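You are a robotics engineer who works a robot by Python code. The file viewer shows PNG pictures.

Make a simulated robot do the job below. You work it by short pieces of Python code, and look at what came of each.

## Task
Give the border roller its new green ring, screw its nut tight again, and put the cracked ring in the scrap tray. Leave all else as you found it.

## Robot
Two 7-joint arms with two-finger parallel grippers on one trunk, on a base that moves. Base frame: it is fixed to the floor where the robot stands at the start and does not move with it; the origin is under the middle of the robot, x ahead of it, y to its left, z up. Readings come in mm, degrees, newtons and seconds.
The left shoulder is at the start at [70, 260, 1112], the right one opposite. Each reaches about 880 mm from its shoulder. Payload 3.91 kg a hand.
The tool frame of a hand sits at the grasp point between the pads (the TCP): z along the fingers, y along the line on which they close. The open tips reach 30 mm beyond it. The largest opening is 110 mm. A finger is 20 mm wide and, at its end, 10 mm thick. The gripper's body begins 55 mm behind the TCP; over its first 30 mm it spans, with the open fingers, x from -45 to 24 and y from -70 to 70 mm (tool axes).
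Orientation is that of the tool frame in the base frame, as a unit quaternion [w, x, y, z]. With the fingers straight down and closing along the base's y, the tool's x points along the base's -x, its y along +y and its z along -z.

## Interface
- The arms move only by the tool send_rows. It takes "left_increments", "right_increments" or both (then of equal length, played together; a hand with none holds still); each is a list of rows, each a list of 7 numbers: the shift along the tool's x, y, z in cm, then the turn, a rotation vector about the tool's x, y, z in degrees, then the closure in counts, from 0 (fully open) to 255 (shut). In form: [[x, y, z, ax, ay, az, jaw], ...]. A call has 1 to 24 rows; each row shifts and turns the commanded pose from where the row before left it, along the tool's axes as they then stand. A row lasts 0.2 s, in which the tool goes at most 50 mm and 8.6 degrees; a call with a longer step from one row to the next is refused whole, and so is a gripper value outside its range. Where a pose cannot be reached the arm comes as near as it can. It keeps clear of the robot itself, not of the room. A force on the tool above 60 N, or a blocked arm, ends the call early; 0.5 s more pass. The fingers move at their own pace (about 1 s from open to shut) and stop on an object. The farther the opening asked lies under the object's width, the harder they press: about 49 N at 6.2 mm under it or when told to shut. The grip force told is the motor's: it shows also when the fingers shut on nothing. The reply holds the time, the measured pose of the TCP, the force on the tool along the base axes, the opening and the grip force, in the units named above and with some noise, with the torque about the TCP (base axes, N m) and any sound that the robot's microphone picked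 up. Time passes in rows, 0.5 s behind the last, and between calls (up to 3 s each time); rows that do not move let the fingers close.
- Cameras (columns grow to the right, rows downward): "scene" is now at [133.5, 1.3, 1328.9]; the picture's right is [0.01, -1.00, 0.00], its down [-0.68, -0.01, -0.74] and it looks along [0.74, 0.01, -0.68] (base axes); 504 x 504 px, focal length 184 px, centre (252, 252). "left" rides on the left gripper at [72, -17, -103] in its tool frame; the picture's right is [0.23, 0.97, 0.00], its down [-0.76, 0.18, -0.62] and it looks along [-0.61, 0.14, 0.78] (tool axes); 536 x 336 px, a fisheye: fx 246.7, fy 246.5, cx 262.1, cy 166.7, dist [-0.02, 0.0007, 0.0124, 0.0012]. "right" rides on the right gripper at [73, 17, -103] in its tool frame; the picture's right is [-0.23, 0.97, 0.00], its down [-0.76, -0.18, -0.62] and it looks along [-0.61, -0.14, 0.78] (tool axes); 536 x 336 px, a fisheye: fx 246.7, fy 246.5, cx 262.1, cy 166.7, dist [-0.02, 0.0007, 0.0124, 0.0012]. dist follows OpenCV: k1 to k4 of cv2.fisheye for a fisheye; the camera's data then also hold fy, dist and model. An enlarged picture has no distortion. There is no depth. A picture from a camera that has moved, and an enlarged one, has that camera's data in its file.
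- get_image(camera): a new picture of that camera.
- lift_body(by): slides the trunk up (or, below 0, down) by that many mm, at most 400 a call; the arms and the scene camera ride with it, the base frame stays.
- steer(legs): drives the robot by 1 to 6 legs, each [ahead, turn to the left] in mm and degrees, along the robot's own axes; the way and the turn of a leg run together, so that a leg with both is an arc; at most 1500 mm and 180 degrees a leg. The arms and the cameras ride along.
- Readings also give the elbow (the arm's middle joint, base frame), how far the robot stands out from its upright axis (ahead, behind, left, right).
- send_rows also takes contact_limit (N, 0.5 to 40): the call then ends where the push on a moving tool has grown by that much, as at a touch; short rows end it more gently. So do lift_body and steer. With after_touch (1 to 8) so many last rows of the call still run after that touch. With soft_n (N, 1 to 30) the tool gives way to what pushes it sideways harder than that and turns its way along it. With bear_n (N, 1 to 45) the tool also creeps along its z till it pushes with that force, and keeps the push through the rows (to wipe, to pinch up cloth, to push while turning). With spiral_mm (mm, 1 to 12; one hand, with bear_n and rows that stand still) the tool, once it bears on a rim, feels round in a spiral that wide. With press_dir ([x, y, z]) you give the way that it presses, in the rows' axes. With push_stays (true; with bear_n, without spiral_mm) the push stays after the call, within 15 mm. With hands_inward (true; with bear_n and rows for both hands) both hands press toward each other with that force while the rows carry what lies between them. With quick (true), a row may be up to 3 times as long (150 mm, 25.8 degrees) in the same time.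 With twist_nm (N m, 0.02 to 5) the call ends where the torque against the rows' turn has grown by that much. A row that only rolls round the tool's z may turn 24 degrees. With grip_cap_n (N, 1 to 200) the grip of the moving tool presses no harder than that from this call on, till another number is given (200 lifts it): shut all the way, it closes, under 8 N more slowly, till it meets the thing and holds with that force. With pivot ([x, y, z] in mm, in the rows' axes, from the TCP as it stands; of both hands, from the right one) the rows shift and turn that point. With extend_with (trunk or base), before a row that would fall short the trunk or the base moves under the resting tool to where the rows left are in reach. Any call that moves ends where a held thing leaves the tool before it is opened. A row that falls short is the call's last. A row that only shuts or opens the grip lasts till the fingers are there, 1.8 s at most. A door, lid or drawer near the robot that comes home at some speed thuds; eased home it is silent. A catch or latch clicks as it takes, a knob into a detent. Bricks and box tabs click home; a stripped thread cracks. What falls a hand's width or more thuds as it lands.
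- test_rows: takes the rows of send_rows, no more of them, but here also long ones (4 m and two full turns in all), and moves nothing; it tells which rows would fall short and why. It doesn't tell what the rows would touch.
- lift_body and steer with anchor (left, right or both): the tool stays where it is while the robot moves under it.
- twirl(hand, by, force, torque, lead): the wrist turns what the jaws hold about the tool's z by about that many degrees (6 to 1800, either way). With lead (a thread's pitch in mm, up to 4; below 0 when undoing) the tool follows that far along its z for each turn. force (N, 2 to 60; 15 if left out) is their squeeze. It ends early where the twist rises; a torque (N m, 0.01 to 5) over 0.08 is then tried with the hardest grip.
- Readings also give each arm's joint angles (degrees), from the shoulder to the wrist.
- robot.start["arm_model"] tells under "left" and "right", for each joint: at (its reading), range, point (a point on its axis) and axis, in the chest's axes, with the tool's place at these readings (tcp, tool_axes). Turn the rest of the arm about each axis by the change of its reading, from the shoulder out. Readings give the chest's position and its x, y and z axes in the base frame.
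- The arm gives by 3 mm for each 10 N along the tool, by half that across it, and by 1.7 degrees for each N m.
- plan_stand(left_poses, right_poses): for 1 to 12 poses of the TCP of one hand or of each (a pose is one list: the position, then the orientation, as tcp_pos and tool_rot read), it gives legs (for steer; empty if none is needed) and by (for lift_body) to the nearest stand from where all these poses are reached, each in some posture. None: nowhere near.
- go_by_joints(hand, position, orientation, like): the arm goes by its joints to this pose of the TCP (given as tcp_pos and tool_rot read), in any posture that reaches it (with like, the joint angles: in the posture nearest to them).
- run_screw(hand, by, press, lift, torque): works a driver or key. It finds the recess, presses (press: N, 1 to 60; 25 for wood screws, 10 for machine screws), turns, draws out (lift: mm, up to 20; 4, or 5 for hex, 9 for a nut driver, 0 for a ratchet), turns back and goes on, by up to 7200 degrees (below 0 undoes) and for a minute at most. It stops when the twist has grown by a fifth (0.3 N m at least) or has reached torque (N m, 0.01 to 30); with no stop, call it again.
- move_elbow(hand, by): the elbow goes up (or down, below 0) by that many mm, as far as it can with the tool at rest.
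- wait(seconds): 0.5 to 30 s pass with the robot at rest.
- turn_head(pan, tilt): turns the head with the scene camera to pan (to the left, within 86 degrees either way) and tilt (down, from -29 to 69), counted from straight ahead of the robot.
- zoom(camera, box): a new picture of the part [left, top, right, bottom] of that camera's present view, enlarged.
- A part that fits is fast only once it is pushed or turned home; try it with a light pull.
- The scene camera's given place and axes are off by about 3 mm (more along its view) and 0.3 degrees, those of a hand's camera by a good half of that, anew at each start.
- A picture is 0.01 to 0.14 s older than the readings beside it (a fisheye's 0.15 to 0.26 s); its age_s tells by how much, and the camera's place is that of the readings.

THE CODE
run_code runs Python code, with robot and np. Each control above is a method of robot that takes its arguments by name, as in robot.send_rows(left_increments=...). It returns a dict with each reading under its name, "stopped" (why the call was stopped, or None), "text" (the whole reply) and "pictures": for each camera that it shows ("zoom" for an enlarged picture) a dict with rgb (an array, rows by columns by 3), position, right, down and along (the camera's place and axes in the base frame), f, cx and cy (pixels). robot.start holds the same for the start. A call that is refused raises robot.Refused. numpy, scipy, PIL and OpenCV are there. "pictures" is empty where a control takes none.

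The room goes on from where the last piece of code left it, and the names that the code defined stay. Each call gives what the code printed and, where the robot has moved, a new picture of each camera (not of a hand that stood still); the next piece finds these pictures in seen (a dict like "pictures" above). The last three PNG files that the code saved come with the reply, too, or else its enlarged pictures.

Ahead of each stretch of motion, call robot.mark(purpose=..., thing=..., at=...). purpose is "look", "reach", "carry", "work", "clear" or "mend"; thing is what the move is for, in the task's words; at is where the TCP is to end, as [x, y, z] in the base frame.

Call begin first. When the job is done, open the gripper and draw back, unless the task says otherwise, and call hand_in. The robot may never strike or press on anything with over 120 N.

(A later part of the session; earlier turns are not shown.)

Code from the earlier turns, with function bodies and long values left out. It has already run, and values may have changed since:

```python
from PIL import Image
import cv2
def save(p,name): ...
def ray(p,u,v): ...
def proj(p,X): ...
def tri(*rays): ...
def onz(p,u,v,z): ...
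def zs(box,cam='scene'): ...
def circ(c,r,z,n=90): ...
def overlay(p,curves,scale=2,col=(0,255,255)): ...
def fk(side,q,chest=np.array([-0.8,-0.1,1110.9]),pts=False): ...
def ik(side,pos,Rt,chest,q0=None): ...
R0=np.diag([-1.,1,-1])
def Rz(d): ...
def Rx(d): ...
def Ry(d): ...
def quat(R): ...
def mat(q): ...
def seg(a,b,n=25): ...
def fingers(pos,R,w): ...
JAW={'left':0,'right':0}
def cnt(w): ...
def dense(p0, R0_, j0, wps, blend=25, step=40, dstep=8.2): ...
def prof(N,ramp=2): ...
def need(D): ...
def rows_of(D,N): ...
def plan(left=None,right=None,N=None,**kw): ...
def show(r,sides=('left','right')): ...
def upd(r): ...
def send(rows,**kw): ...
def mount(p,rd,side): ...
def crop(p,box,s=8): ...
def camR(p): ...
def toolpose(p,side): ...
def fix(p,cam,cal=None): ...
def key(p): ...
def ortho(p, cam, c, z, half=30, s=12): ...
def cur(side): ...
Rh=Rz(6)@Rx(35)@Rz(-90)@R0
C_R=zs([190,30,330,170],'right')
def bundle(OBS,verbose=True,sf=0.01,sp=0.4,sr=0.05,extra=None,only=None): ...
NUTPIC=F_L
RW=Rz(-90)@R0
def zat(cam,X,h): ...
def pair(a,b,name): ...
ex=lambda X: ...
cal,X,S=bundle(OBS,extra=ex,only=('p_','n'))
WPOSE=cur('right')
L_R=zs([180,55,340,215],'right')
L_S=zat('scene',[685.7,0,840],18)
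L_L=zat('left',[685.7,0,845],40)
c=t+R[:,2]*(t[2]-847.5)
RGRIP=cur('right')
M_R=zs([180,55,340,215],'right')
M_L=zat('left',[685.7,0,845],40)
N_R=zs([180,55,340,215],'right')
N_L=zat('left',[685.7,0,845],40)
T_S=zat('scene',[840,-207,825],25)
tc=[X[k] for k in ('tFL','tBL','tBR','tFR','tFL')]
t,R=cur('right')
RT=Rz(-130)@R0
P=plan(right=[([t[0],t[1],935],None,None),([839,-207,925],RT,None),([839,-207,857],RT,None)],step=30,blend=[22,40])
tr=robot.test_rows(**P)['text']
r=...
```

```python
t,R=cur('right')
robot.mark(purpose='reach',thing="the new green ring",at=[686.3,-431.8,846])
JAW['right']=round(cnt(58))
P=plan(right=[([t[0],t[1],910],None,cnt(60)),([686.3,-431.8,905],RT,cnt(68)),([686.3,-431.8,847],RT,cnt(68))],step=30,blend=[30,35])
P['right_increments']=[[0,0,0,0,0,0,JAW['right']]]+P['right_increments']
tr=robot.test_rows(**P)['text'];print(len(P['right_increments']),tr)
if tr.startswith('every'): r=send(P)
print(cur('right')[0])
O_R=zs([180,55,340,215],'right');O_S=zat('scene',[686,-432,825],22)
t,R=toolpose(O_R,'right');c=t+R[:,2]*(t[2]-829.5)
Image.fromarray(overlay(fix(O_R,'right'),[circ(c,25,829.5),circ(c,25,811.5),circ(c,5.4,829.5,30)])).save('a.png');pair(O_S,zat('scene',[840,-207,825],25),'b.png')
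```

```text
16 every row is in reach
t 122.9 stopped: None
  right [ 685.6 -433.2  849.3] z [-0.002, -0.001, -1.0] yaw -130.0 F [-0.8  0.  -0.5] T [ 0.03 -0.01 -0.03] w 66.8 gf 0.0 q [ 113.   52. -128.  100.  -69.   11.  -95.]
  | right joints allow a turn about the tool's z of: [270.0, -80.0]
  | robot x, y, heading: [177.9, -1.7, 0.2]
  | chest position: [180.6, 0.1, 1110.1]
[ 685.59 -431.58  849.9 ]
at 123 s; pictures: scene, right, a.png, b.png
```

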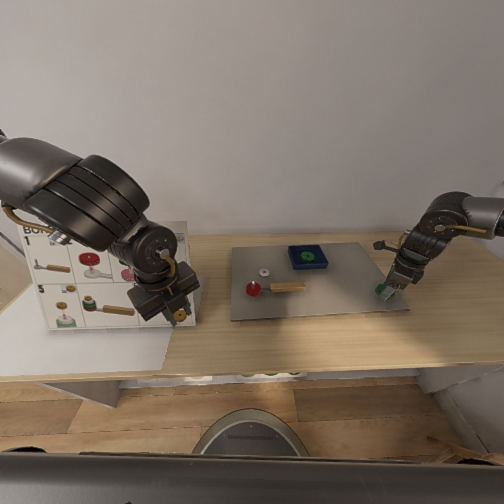

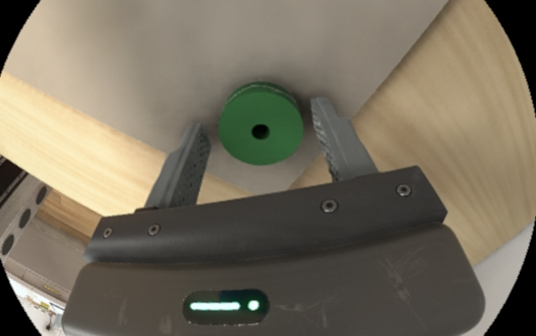

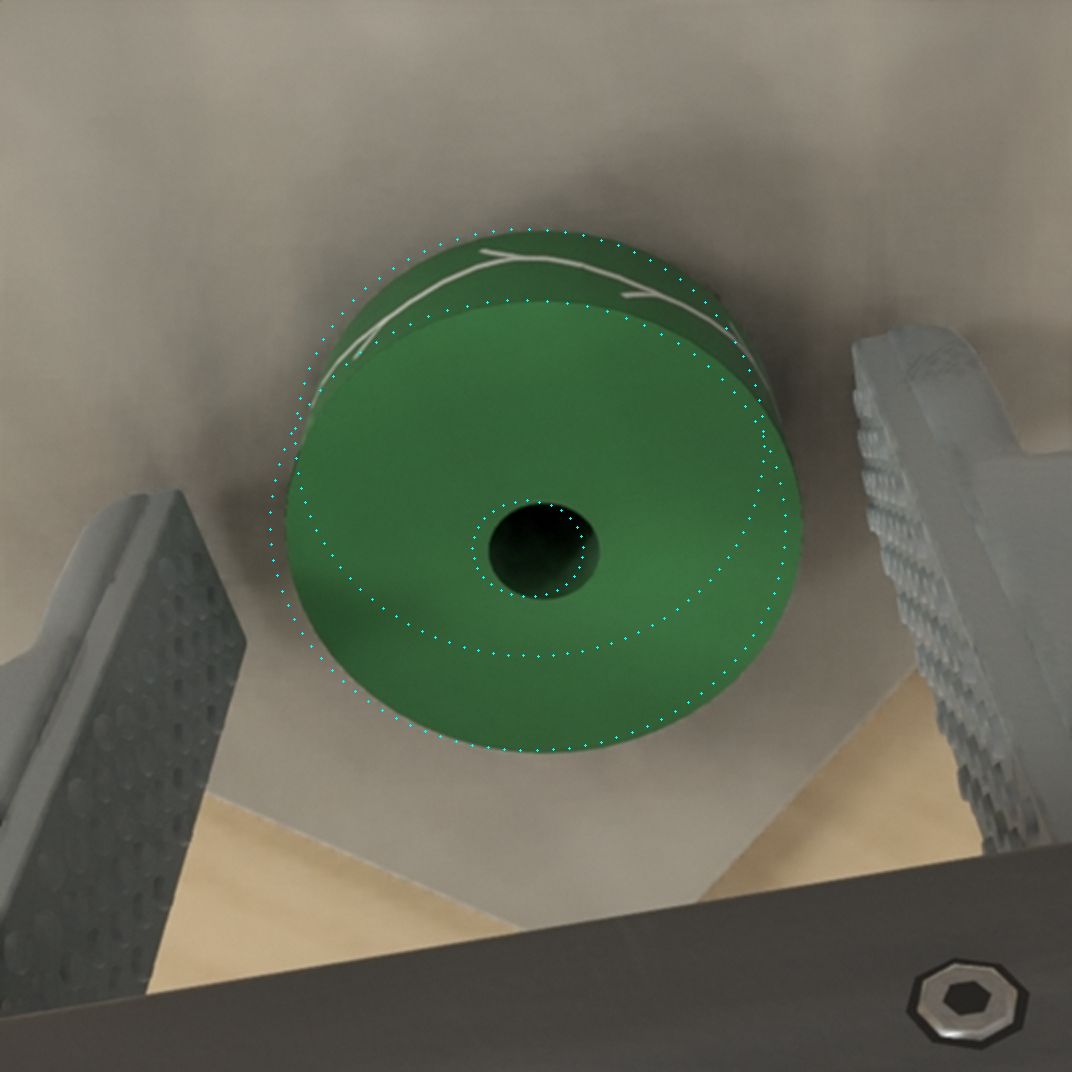

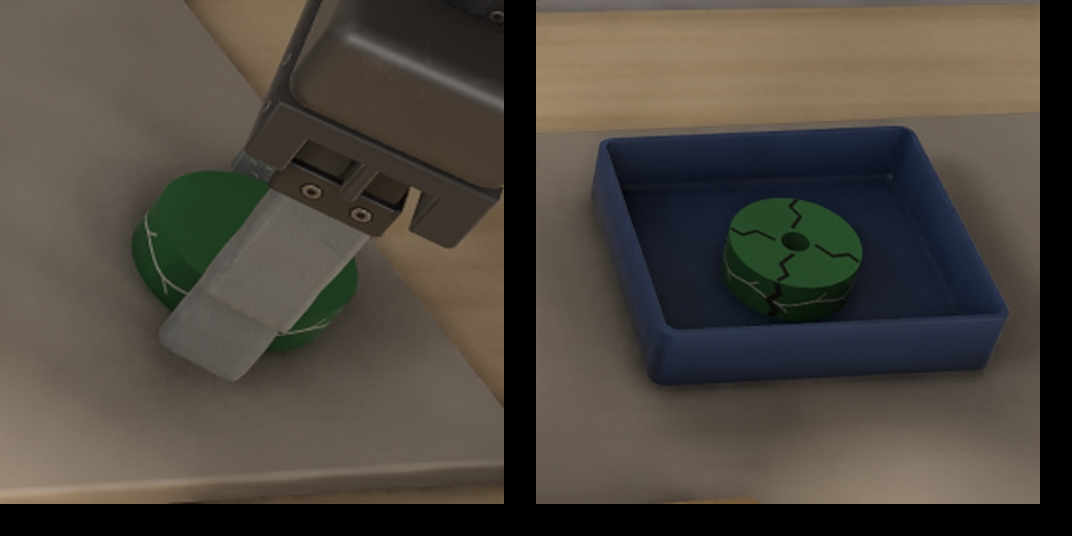

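```python
P_S=zat('scene',[685.5,0,845],16);P_L=zat('left',[685.7,0,850],40)
r=send({'right_increments':[[-0.04,0.12,0.25,0,0,0,round(cnt(56))],[0,0,0,0,0,0,round(cnt(45.5))]]})
NG=cur('right');print(NG[0])
robot.mark(purpose='carry',thing="the new green ring",at=[685.4,0.5,865])
if 46<r['right_grip_width']<51:
    t,R=NG
    P=plan(right=[([t[0],t[1],900],None,None),([685.4,-100,932],Rz(-97)@R0,None),([685.4,0.5,932],RW,None),([685.4,0.5,911],RW,None)],step=32,blend=[40,50,25])
    tr=robot.test_rows(**P)['text'];print(len(P['right_increments']),tr)
    if tr.startswith('every'): r=send(P)
print(cur('right')[0])
Q_R=zs([180,55,340,215],'right');Q_S=zat('scene',[685.5,0,860],20);Q_L=zat('left',[685.7,0,860],40)
pair(P_S,P_L,'c.png');pair(Q_S,Q_L,'b.png')
t,R=toolpose(Q_R,'right');c=t+R[:,2]*17.5
Image.fromarray(overlay(fix(Q_R,'right'),[circ(c,25,c[2]),circ(c,25,c[2]-18),circ(c,5.4,c[2],30),circ(c,25,829.5),circ(c,25,817.5)])).save('a.png')
```

```text
t 123.7 stopped: None
  right [ 686.1 -433.6  847.6] z [-0.001, 0.002, -1.0] yaw -130.0 F [-0.1  0.6  3.1] T [ 0.    0.01 -0.01] w 48.2 gf 24.1 q [ 113.   52. -128.   99.  -68.   11.  -95.]
  | right joints allow a turn about the tool's z of: [270.0, -80.0]
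  | robot x, y, heading: [177.9, -1.7, 0.2]
  | chest position: [180.2, 0.3, 1110.2]
[ 686.02 -432.67  846.51]
18 every row is in reach
t 127.7 stopped: None
  right [684.4  -0.8 908.8] z [-0.006, 0.003, -1.0] yaw -90.0 F [ 0.3  0.2 -0.2] T [ 0.01 -0.01  0.01] w 48.2 gf 23.1 q [ 112.   -2. -112.   91.  -67.   22.  -87.]
  | right joints allow a turn about the tool's z of: [260.0, -100.0]
  | robot x, y, heading: [177.9, -1.7, 0.2]
  | chest position: [181.1, 0.8, 1110.5]
[684.15  -0.3  909.21]
at 128 s; pictures: scene, right, c.png, b.png, a.png
```

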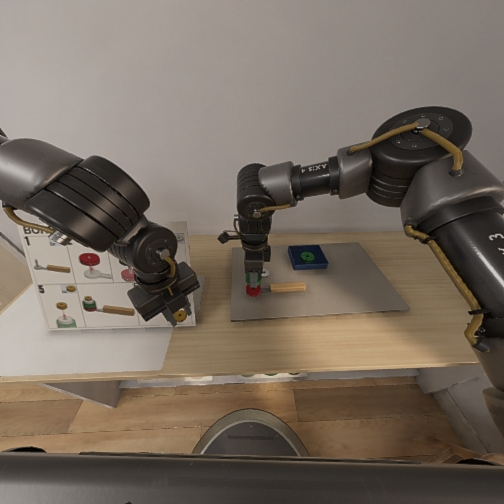

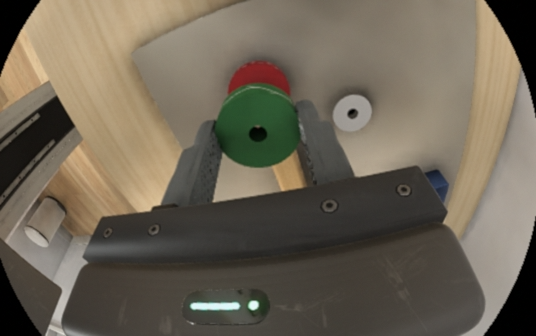

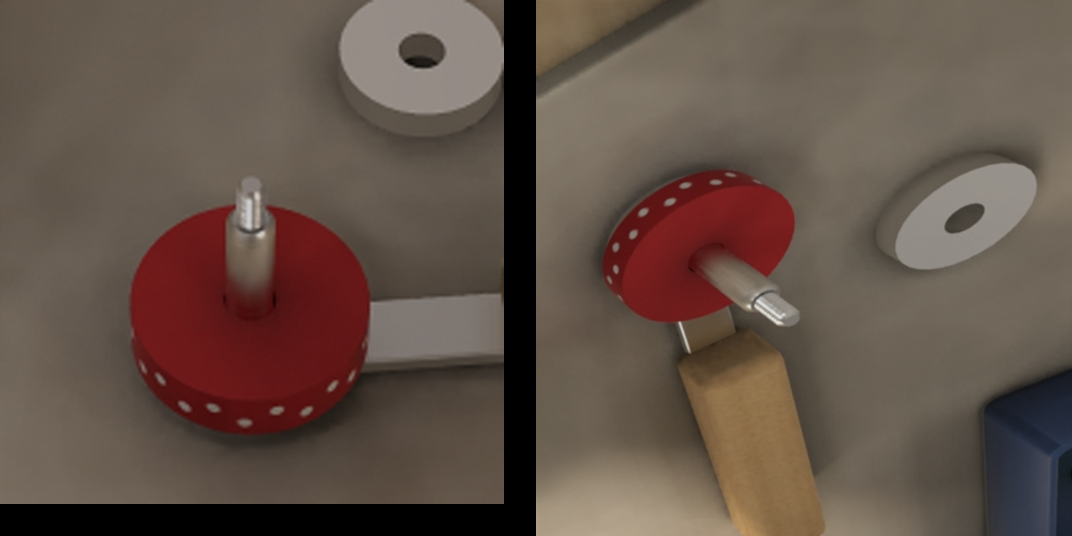

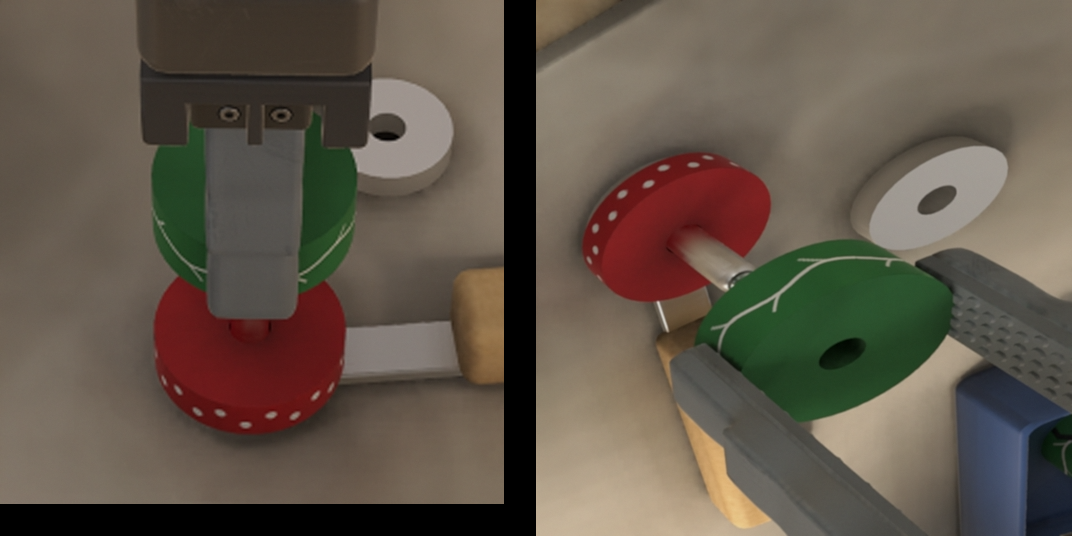

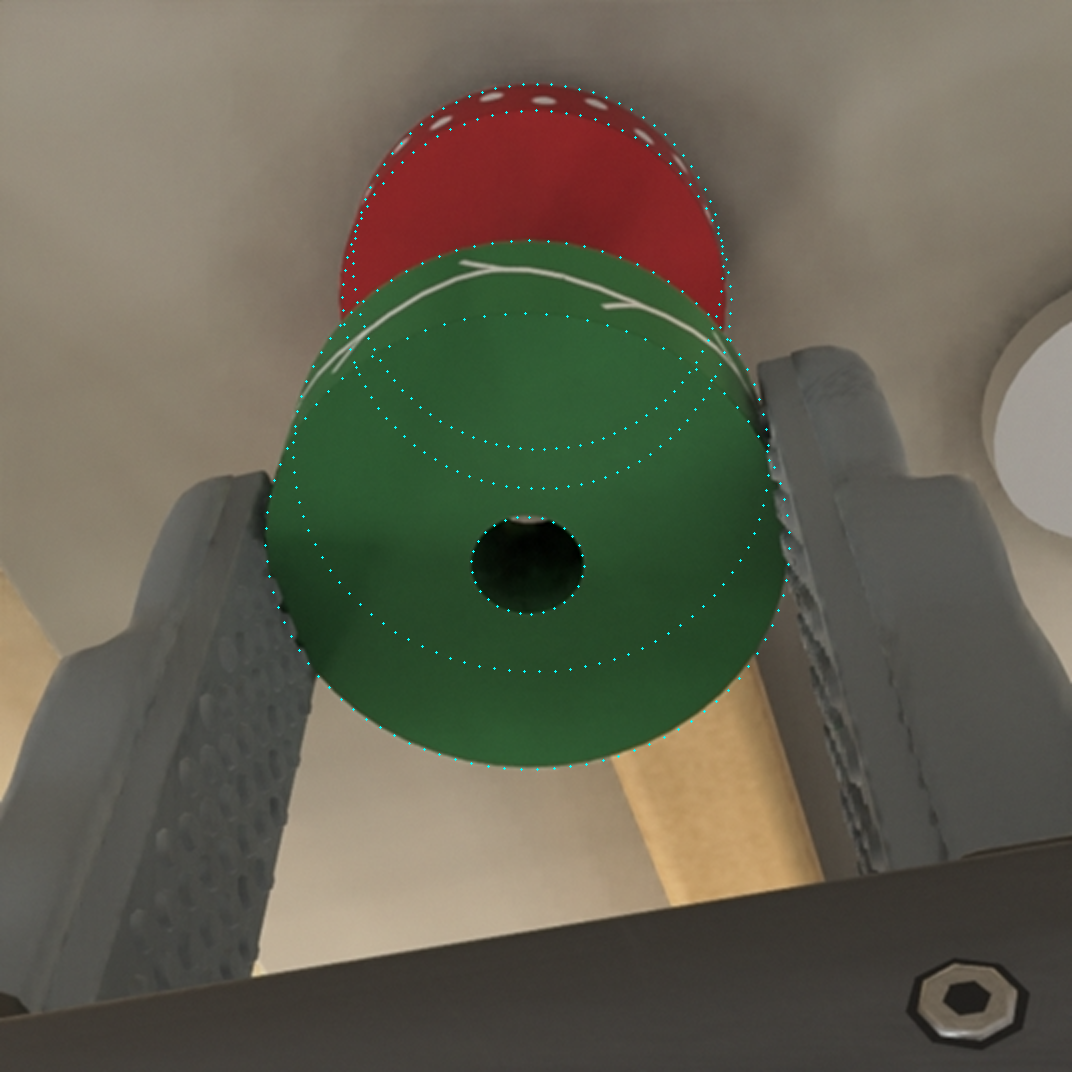

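```python
def vrows(side,steps,dxy=(0,0)):
    R=cur(side)[1];rows=[]
    for i,s in enumerate(steps):
        d=np.array([*(dxy if i==0 else (0,0)),s],float)
        rows.append([*map(float,R.T@d/10),0,0,0,JAW[side]])
    return {side+'_increments':rows}
r=send(vrows('right',[-4]*10+[-2]*4,(-0.1,0.6)),contact_limit=5)
print(cur('right')[0])
Q_R=zs([180,55,340,215],'right');Q_S=zat('scene',[685.5,0,845],20);Q_L=zat('left',[685.7,0,845],40)
pair(Q_S,Q_L,'b.png');save(Q_R,'a.png')
```

```text
t 131.1 stopped: stopped in row 14 (right hand): the force on the tool changed by as much as was asked; the commanded pose now lies on the row's line, as far along as the tool got
  right [684.6  -1.5 865.2] z [-0.006, 0.003, -1.0] yaw -90.0 F [ 0.1 -0.1  0.5] T [ 0.   -0.01 -0.01] w 48.2 gf 23.4 q [ 108.   -2. -114.   90.  -65.   18.  -87.]
  | right joints allow a turn about the tool's z of: [260.0, -100.0]
  | robot x, y, heading: [177.9, -1.7, 0.2]
  | chest position: [180.9, 1.0, 1110.5]
  | stopped in row 14 (right hand): the force on the tool changed by as much as was asked; the commanded pose now lies on the row's line, as far along as the tool got
[683.82   0.06 865.41]
at 131 s; pictures: scene, right, b.png, a.png
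```

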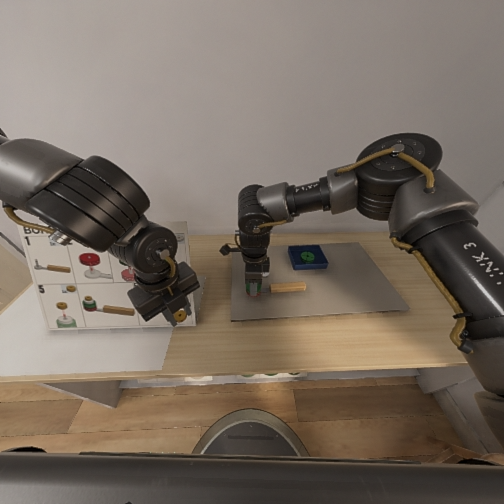

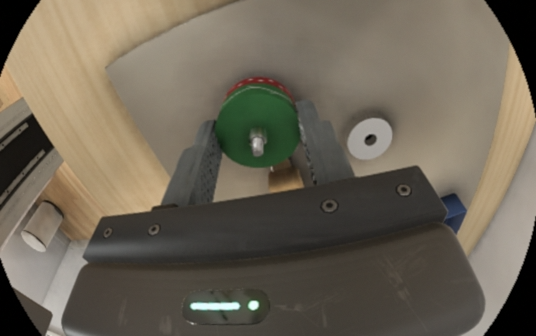

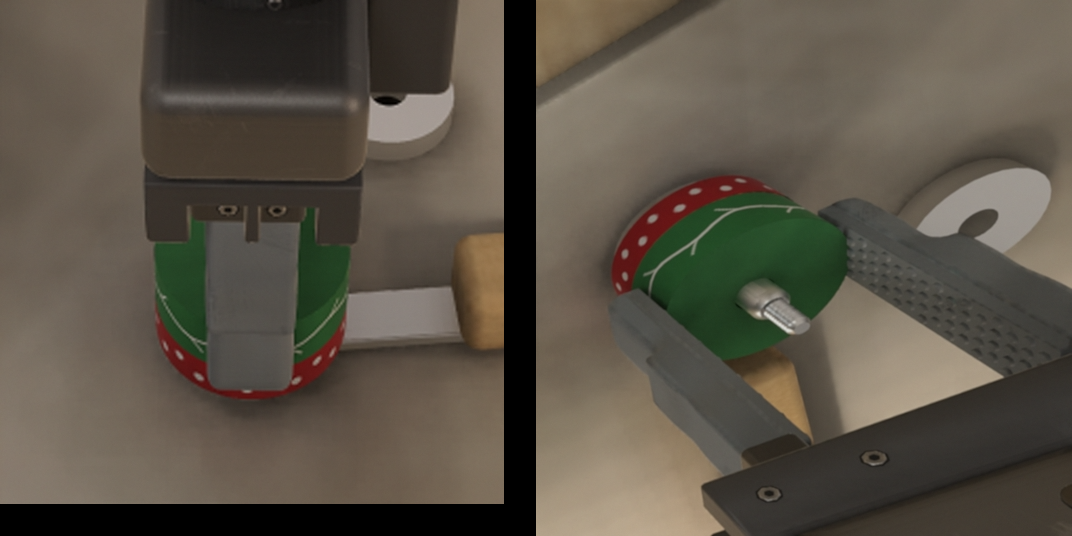

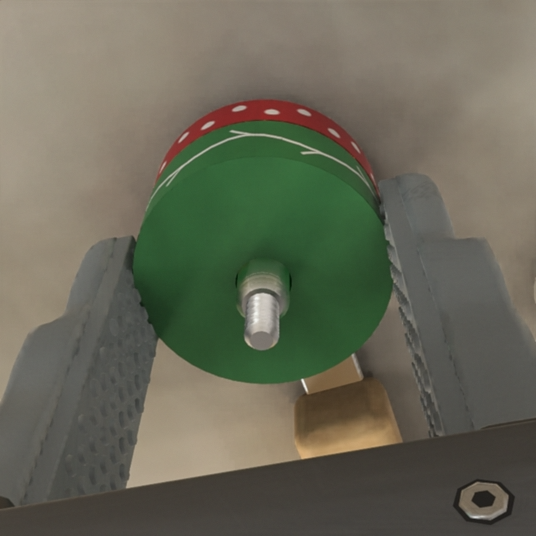

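```python
t,R=cur('right');w=onz(fix(P_S,'scene'),422,51,819.5);print(w,WPOSE[0],onz(fix(P_S,'scene'),251.3,186,867.3))
wx,wy=762.4,-38.3
robot.mark(purpose='reach',thing="the washer",at=[wx,wy,843])
JAW['right']=round(cnt(59))
P=plan(right=[([t[0],t[1],925],None,cnt(59)),([wx,wy,925],RW,cnt(50)),([wx,wy,844],RW,cnt(48))],step=24,blend=[28,30])
P['right_increments']=[[0,0,0,0,0,0,JAW['right']]]+P['right_increments']
r=send(P);print(cur('right')[0])
R_R=zs([195,60,325,190],'right')
t,R=toolpose(R_R,'right');c=t+R[:,2]*(t[2]-819.5)
Image.fromarray(overlay(fix(R_R,'right'),[circ(c,19,819.5),circ(c,19,811.5),circ(c,5.4,819.5,30)])).save('a.png');pair(zat('scene',[wx,wy,820],18),zat('left',[wx,wy,815],30),'b.png')
```

```text
[763.04 -38.44 819.5 ] [762.36 -38.06 841.71] [684.61   0.31 867.3 ]
t 134.2 stopped: None
  right [762.  -38.4 844.4] z [0.004, 0.001, -1.0] yaw -90.0 F [-0.2  0.2 -0.1] T [0.01 0.   0.01] w 49.6 gf 0.0 q [ 105.   -2. -121.   74.  -63.   23. -102.]
  | right joints allow a turn about the tool's z of: [280.0, -80.0]
  | robot x, y, heading: [177.9, -1.7, 0.2]
  | chest position: [181.0, 1.0, 1110.5]
[761.49 -36.65 845.32]
at 134 s; pictures: scene, right, a.png, b.png
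```

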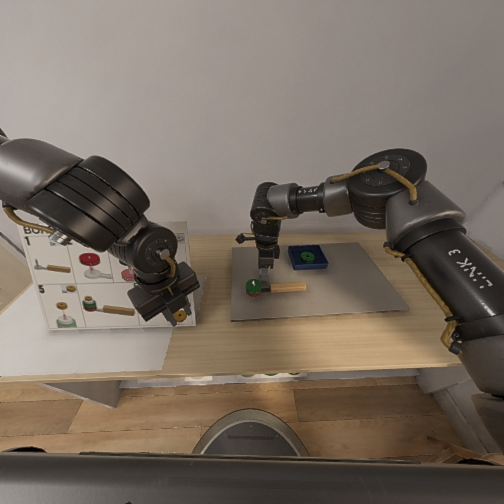

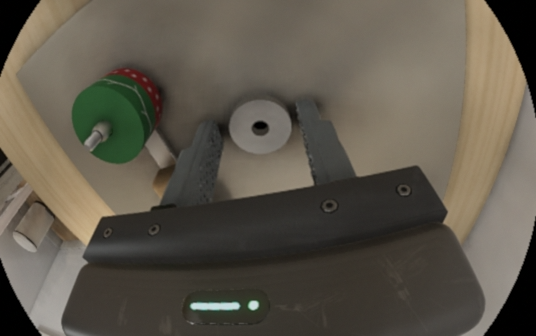

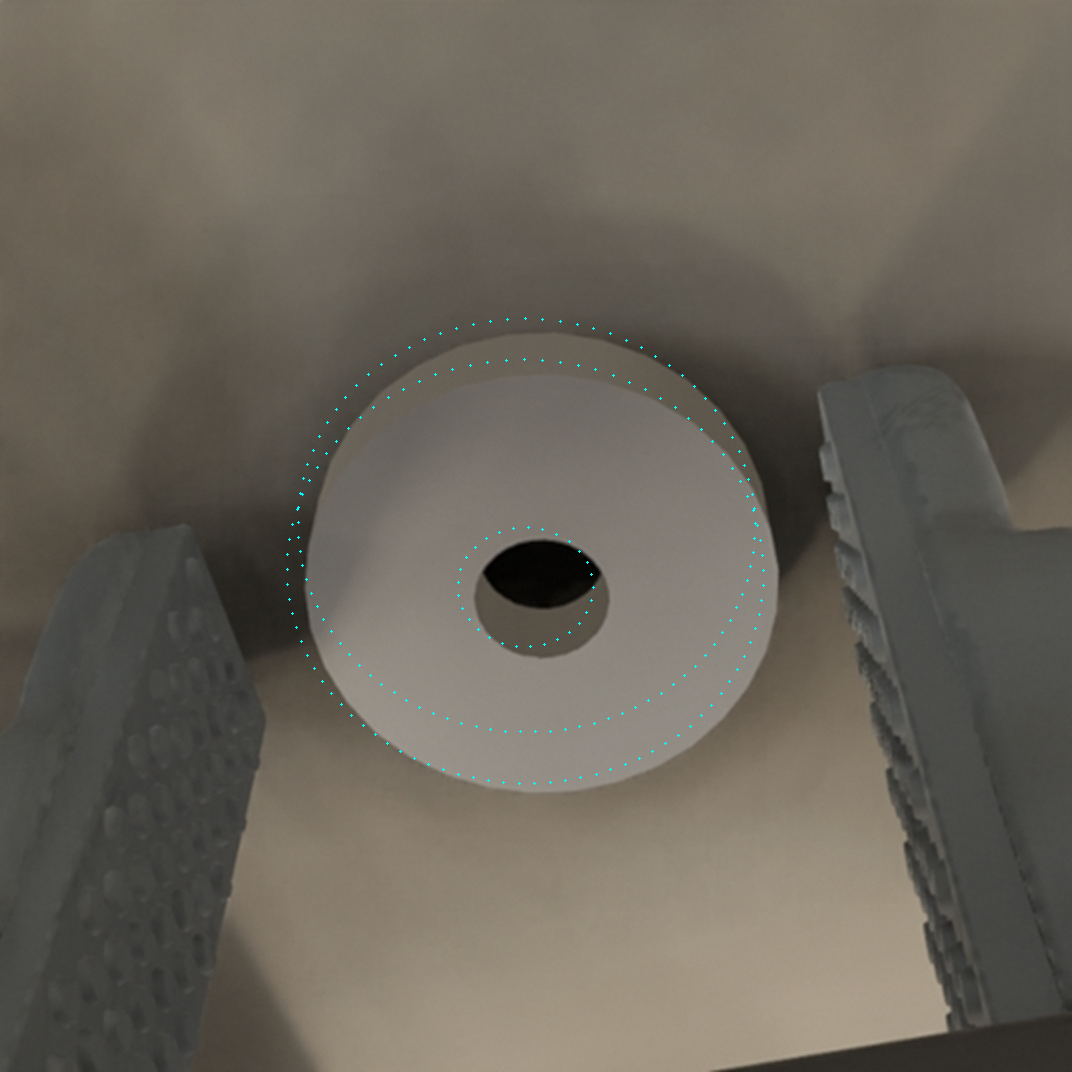

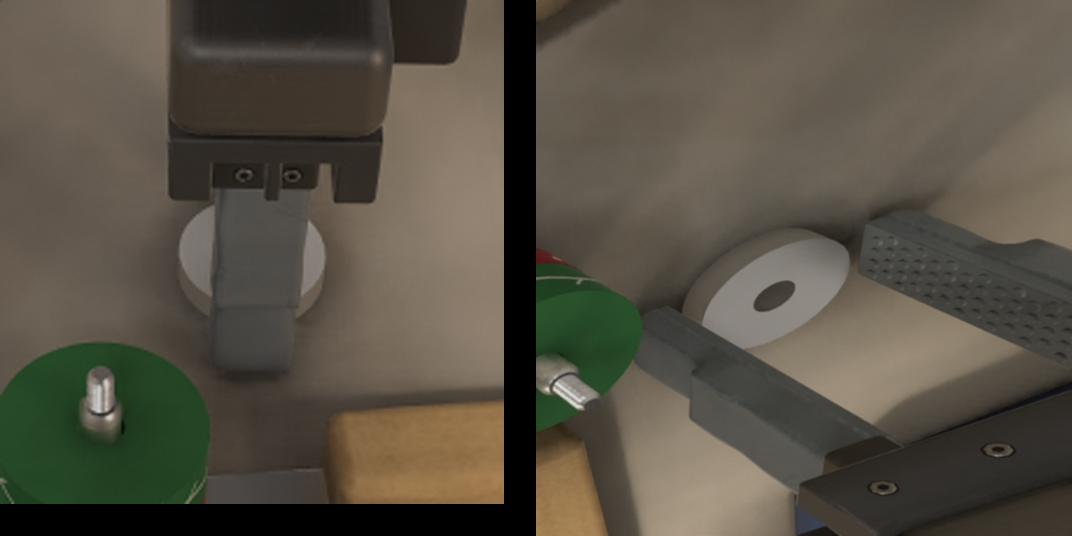

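```python
r=send({'right_increments':[[-0.05,0.1,0.17,0,0,0,round(cnt(43))],[0,0,0,0,0,0,round(cnt(34.5))]]})
t,R=cur('right');print(t)
robot.mark(purpose='carry',thing="the washer",at=[684.4,0,879])
if 34<r['right_grip_width']<39:
    P=plan(right=[([t[0],t[1],925],None,None),([684.6,0.2,925],RW,None),([684.6,0.2,904],RW,None)],step=22,blend=[30,22])
    r=send(P)
print(cur('right')[0])
S_R=zs([195,60,325,190],'right')
t,R=toolpose(S_R,'right');c=t+R[:,2]*23
Image.fromarray(overlay(fix(S_R,'right'),[circ(c,19,c[2]),circ(c,19,c[2]-8),circ(c,5.4,c[2],30),circ(c,25,847.5),circ(c,25,829.5)])).save('a.png');pair(zat('scene',[685.5,0,860],20),zat('left',[685.7,0,860],40),'b.png')
```

```text
t 134.9 stopped: None
  right [763.2 -38.4 844.6] z [0.004, 0.001, -1.0] yaw -90.0 F [-0.1  0.4  0.7] T [-0.03  0.   -0.03] w 37.1 gf 18.8 q [ 105.   -2. -122.   74.  -62.   23. -103.]
  | right joints allow a turn about the tool's z of: [280.0, -80.0]
  | robot x, y, heading: [177.9, -1.7, 0.2]
  | chest position: [180.9, 1.0, 1110.5]
[762.58 -36.52 843.01]
t 137.3 stopped: None
  right [686.9  -2.1 904.6] z [-0.003, -0.006, -1.0] yaw -89.8 F [-0.6  0.7 -0.4] T [-0.03  0.    0.  ] w 37.0 gf 18.2 q [ 111.   -2. -112.   90.  -68.   21.  -88.]
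  | right joints allow a turn about the tool's z of: [260.0, -100.0]
  | robot x, y, heading: [177.9, -1.7, 0.2]
  | chest position: [180.9, 1.0, 1110.5]
[686.35  -0.86 903.96]
at 137 s; pictures: scene, right, a.png, b.png
```

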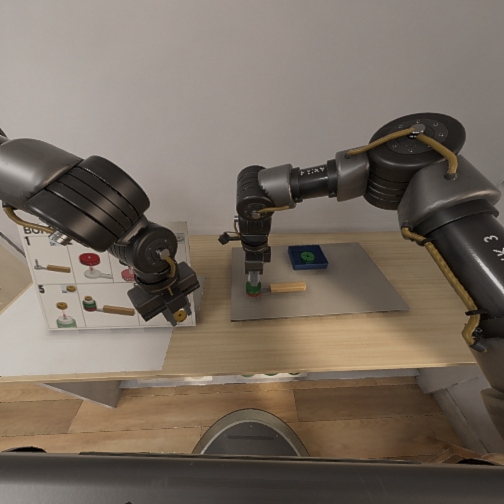

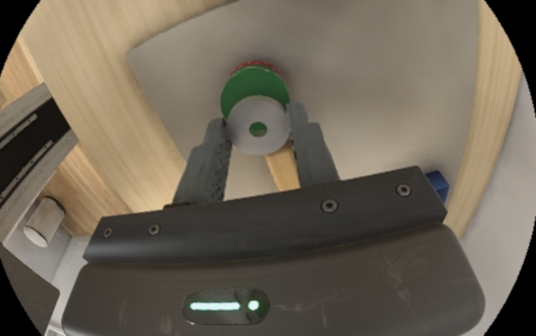

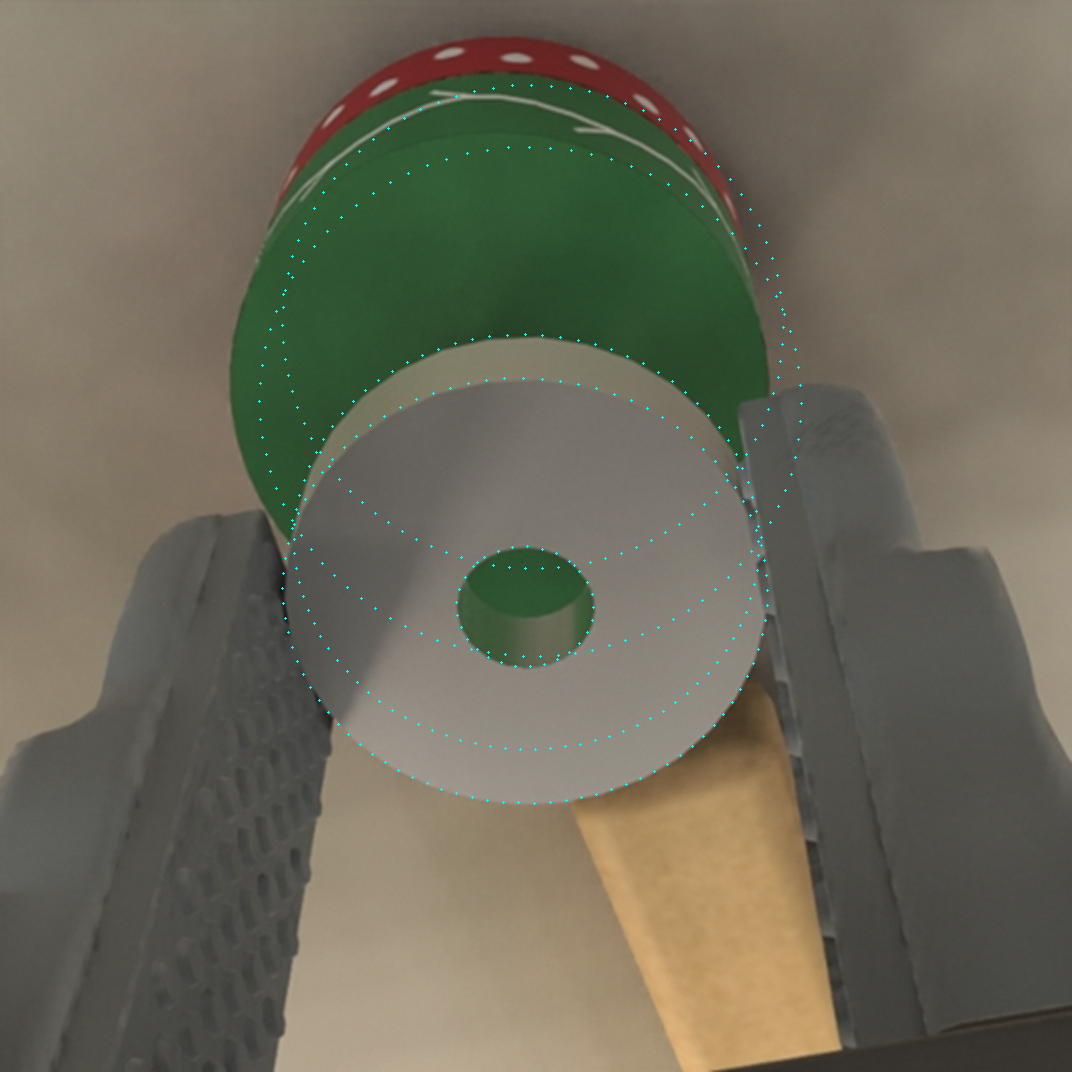

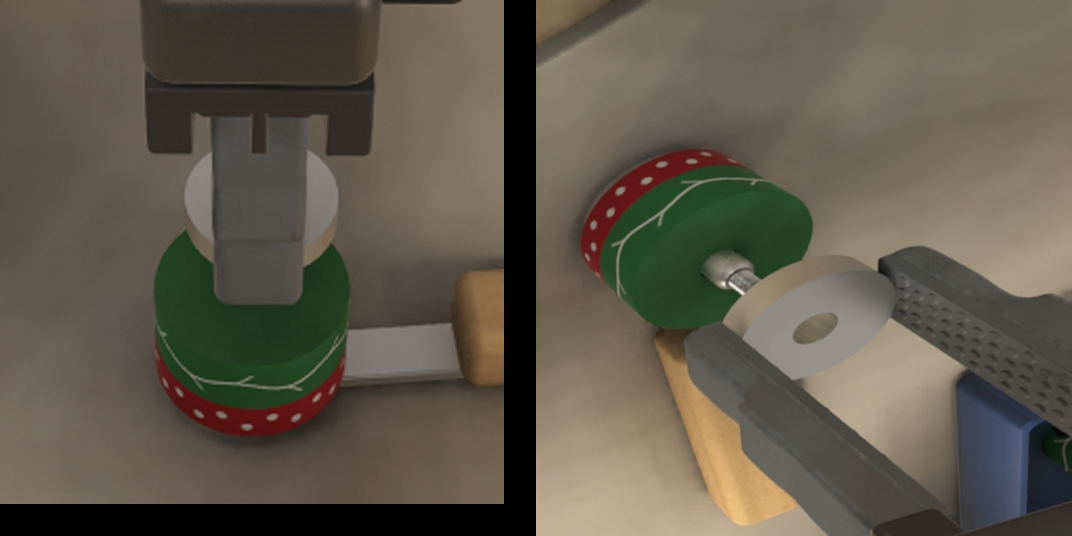

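```python
r=send(vrows('right',[-1.5,-2,-3,-3,-3,-3,-3,-2,-2,-2,-2,-2,-2],(-2.4,2.1)),contact_limit=4)
print(cur('right')[0])
S_R=zs([195,60,325,190],'right')
t,R=toolpose(S_R,'right');c=t+R[:,2]*23
Image.fromarray(overlay(fix(S_R,'right'),[circ(c,19,c[2]),circ(c,25,c[2]-8),circ(c,2,c[2]+12,20)])).save('a.png');pair(zat('scene',[685.5,0,850],20),zat('left',[685.7,0,850],40),'b.png')
```

```text
t 140.2 stopped: stopped in row 12 (right hand): the force on the tool changed by as much as was asked; the commanded pose now lies on the row's line, as far along as the tool got
  right [683.6   0.1 880. ] z [-0.003, -0.006, -1.0] yaw -89.8 F [-0.4  0.5  0.8] T [0.02 0.01 0.  ] w 37.0 gf 18.2 q [ 109.   -2. -113.   90.  -67.   19.  -87.]
  | right joints allow a turn about the tool's z of: [260.0, -100.0]
  | robot x, y, heading: [177.9, -1.7, 0.2]
  | chest position: [180.9, 1.0, 1110.5]
  | stopped in row 12 (right hand): the force on the tool changed by as much as was asked; the commanded pose now lies on the row's line, as far along as the tool got
[683.15   1.04 878.89]
at 140 s; pictures: scene, right, a.png, b.png
```

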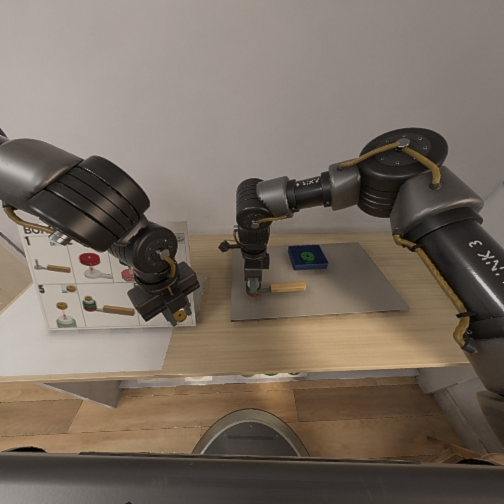

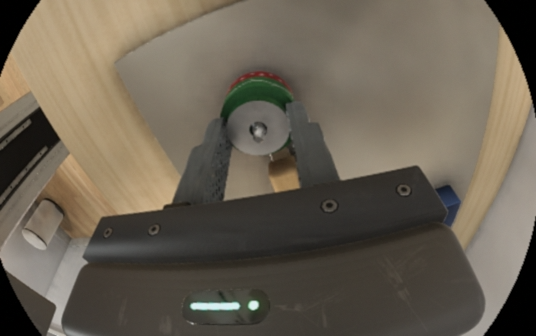

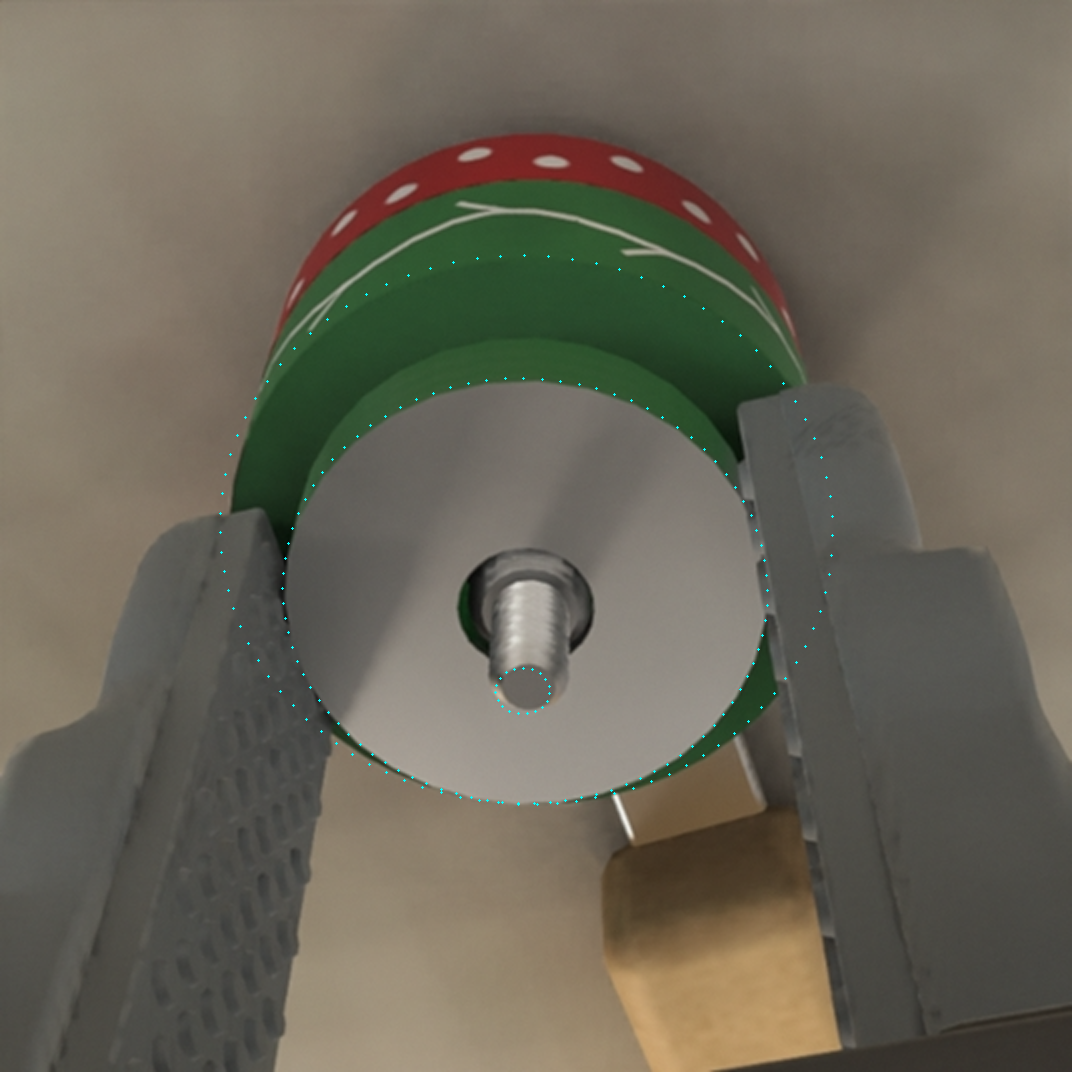

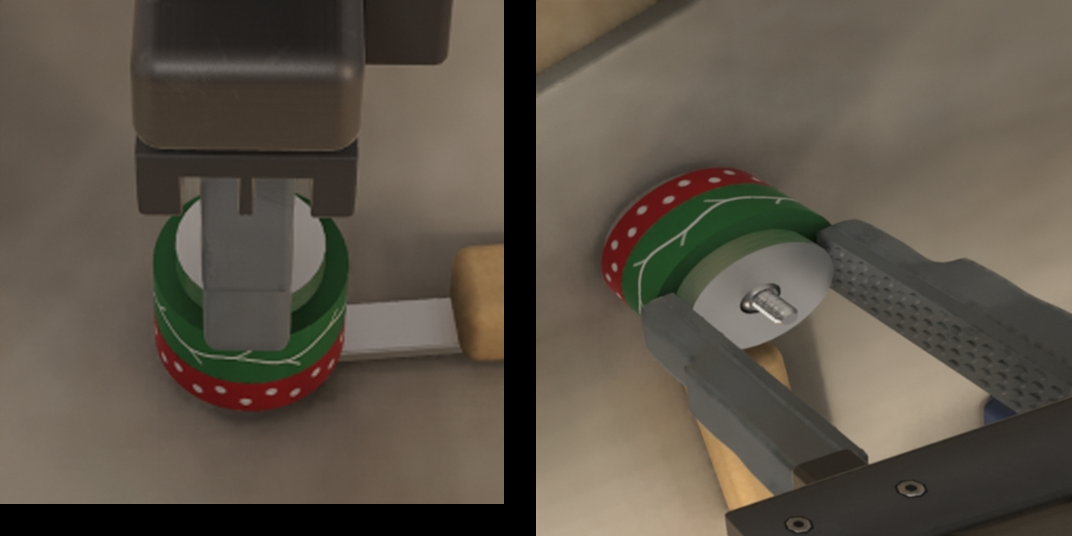

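```python
t,R=cur('right');PH=np.array([701.0,-161.5,846.5])
robot.mark(purpose='reach',thing="the border roller's handle",at=PH.tolist())
JAW['right']=round(cnt(47))
P=plan(right=[([t[0],t[1],922],None,cnt(47)),([PH[0],PH[1],900],Rh,cnt(47)),(PH,Rh,cnt(40))],step=25,blend=[22,35])
P['right_increments']=[[0,0,0,0,0,0,JAW['right']]]+P['right_increments']
tr=robot.test_rows(**P)['text'];print(len(P['right_increments']),tr)
if tr.startswith('every'): r=send(P)
print(cur('right')[0])
U_R=zs([190,30,330,170],'right');pair(C_R,U_R,'a.png')
U_S=zat('scene',[685,0,850],16);U_L=zat('left',[685,0,850],40);pair(U_S,U_L,'b.png')
U_N=zs([215,55,325,165],'left');pair(NUTPIC,U_N,'c.png')
```

```text
13 every row is in reach
t 143.4 stopped: None
  right [ 701.3 -163.9  846.3] z [-0.063, 0.567, -0.821] yaw -83.8 F [-0.3  0.4 -0.7] T [0.01 0.03 0.02] w 41.0 gf 0.0 q [  96.   40. -110.  102.  -43.   20. -119.]
  | right joints allow a turn about the tool's z of: [300.0, -60.0]
  | robot x, y, heading: [177.9, -1.7, 0.2]
  | chest position: [180.9, 0.8, 1110.7]
[ 700.13 -162.69  845.84]
at 143 s; pictures: scene, right, a.png, b.png, c.png
```

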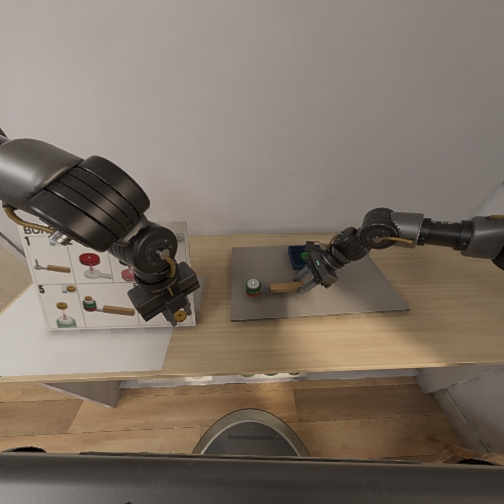

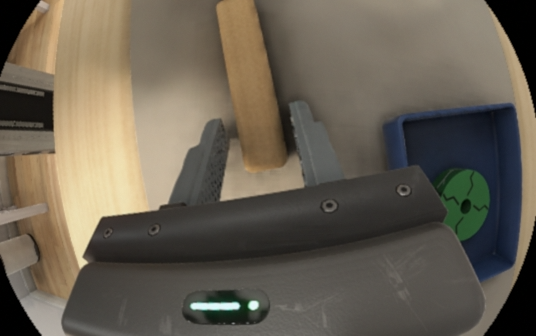

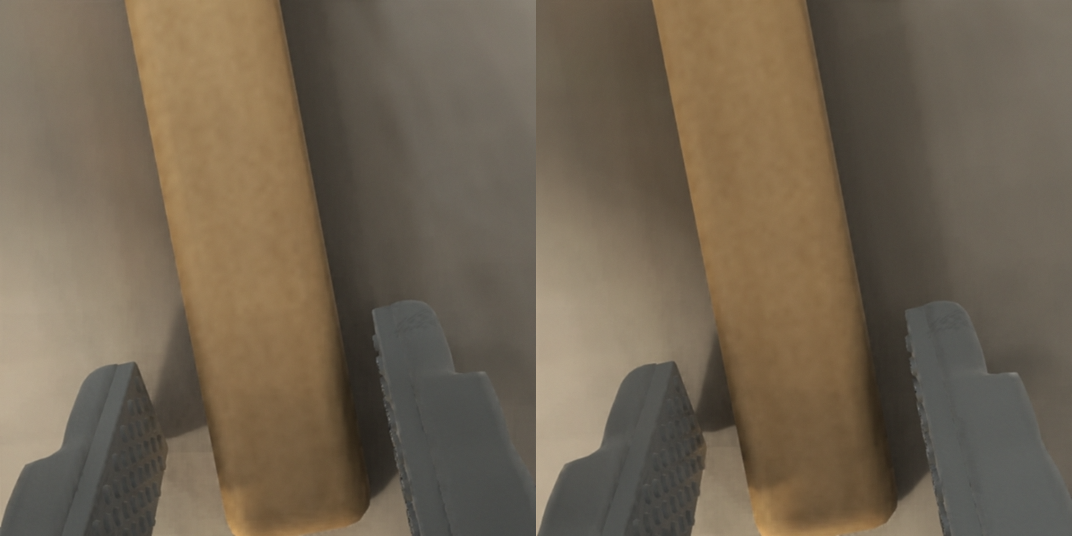

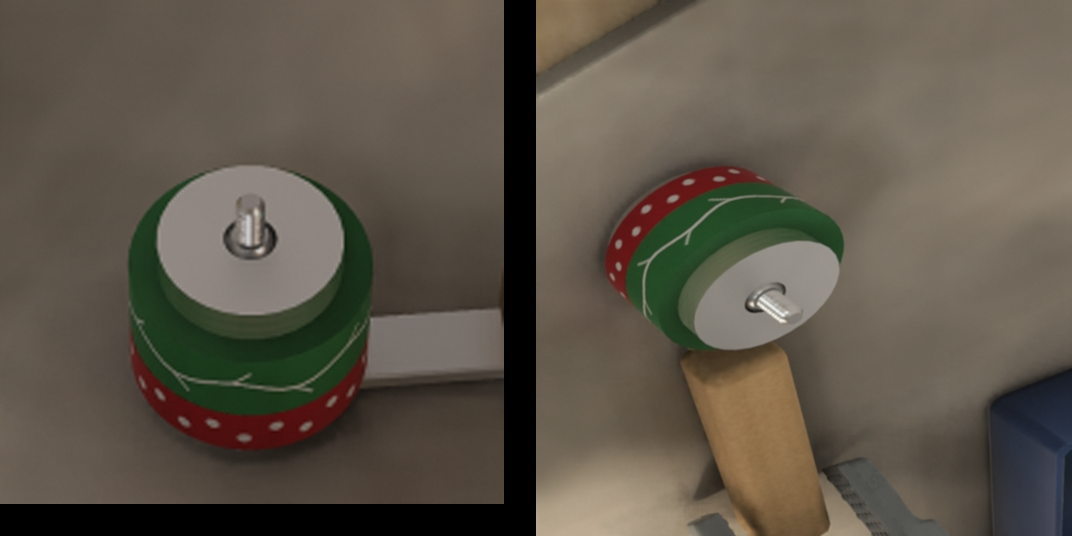

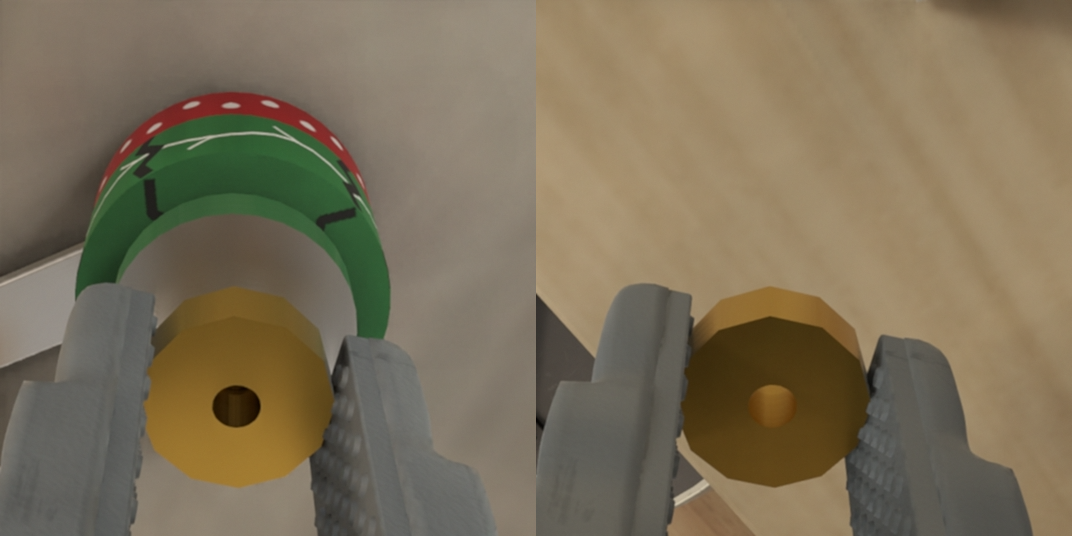

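```python
st_=onz(fix(U_S,'scene'),250.5,203,867.3);print(st_)
robot.mark(purpose='carry',thing="the nut",at=[684.6,0.4,895])
RN=Rz(-160)@R0
P=plan(left=[([684.6,0.4,940],RN,None),([684.6,0.4,909],RN,None)],step=25,blend=35)
n=len(P['left_increments'])
P['right_increments']=[[0,0.08,0,0,0,0,round(cnt(35))]]+[[0,0,0,0,0,0,255]]*(n-1)
tr=robot.test_rows(**P)['text'];print(n,tr)
if tr.startswith('every'): r=send(P)
print(cur('left')[0])
def nutview():
    L=zs([210,45,330,165],'left');t,R=toolpose(L,'left');c=t+R[:,2]*20
    Image.fromarray(overlay(fix(L,'left'),[circ(c,13.4,c[2]),circ(c,3.25,c[2],30),circ(c,19,855.5),circ(c,25,847.5),circ(c,25,829.5)])).save('a.png')
    Sx=zat('scene',[685,0,860],18);Image.fromarray(cv2.resize(Sx['rgb'],None,fx=2,fy=2,interpolation=cv2.INTER_CUBIC)).save('b.png');return L,Sx
V_L,V_S=nutview()
```

```text
[683.83   0.31 867.3 ]
13 every row is in reach
t 146.5 stopped: None
  left [683.3   1.7 908.4] z [0.002, 0.0, -1.0] yaw -160.1 F [ 0.1 -0.1 -0.5] T [ 0.03  0.02 -0.01] w 25.3 gf 28.6 q [ 114.   -2. -114.   92.  -64.   23.   24.]
  right [ 701.1 -162.8  847.5] z [-0.061, 0.575, -0.816] yaw -84.0 F [-0.4  0.8  0.7] T [ 0.02  0.   -0.03] w 24.9 gf 49.5 q [  96.   41. -110.  102.  -43.   20. -119.]
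  | left joints allow a turn about the tool's z of: [210.0, -150.0]
  | right joints allow a turn about the tool's z of: [300.0, -60.0]
  | robot x, y, heading: [177.9, -1.7, 0.2]
  | chest position: [180.9, 0.8, 1110.6]
[683.46   1.06 908.61]
at 147 s; pictures: scene, right, left, a.png, b.png
```

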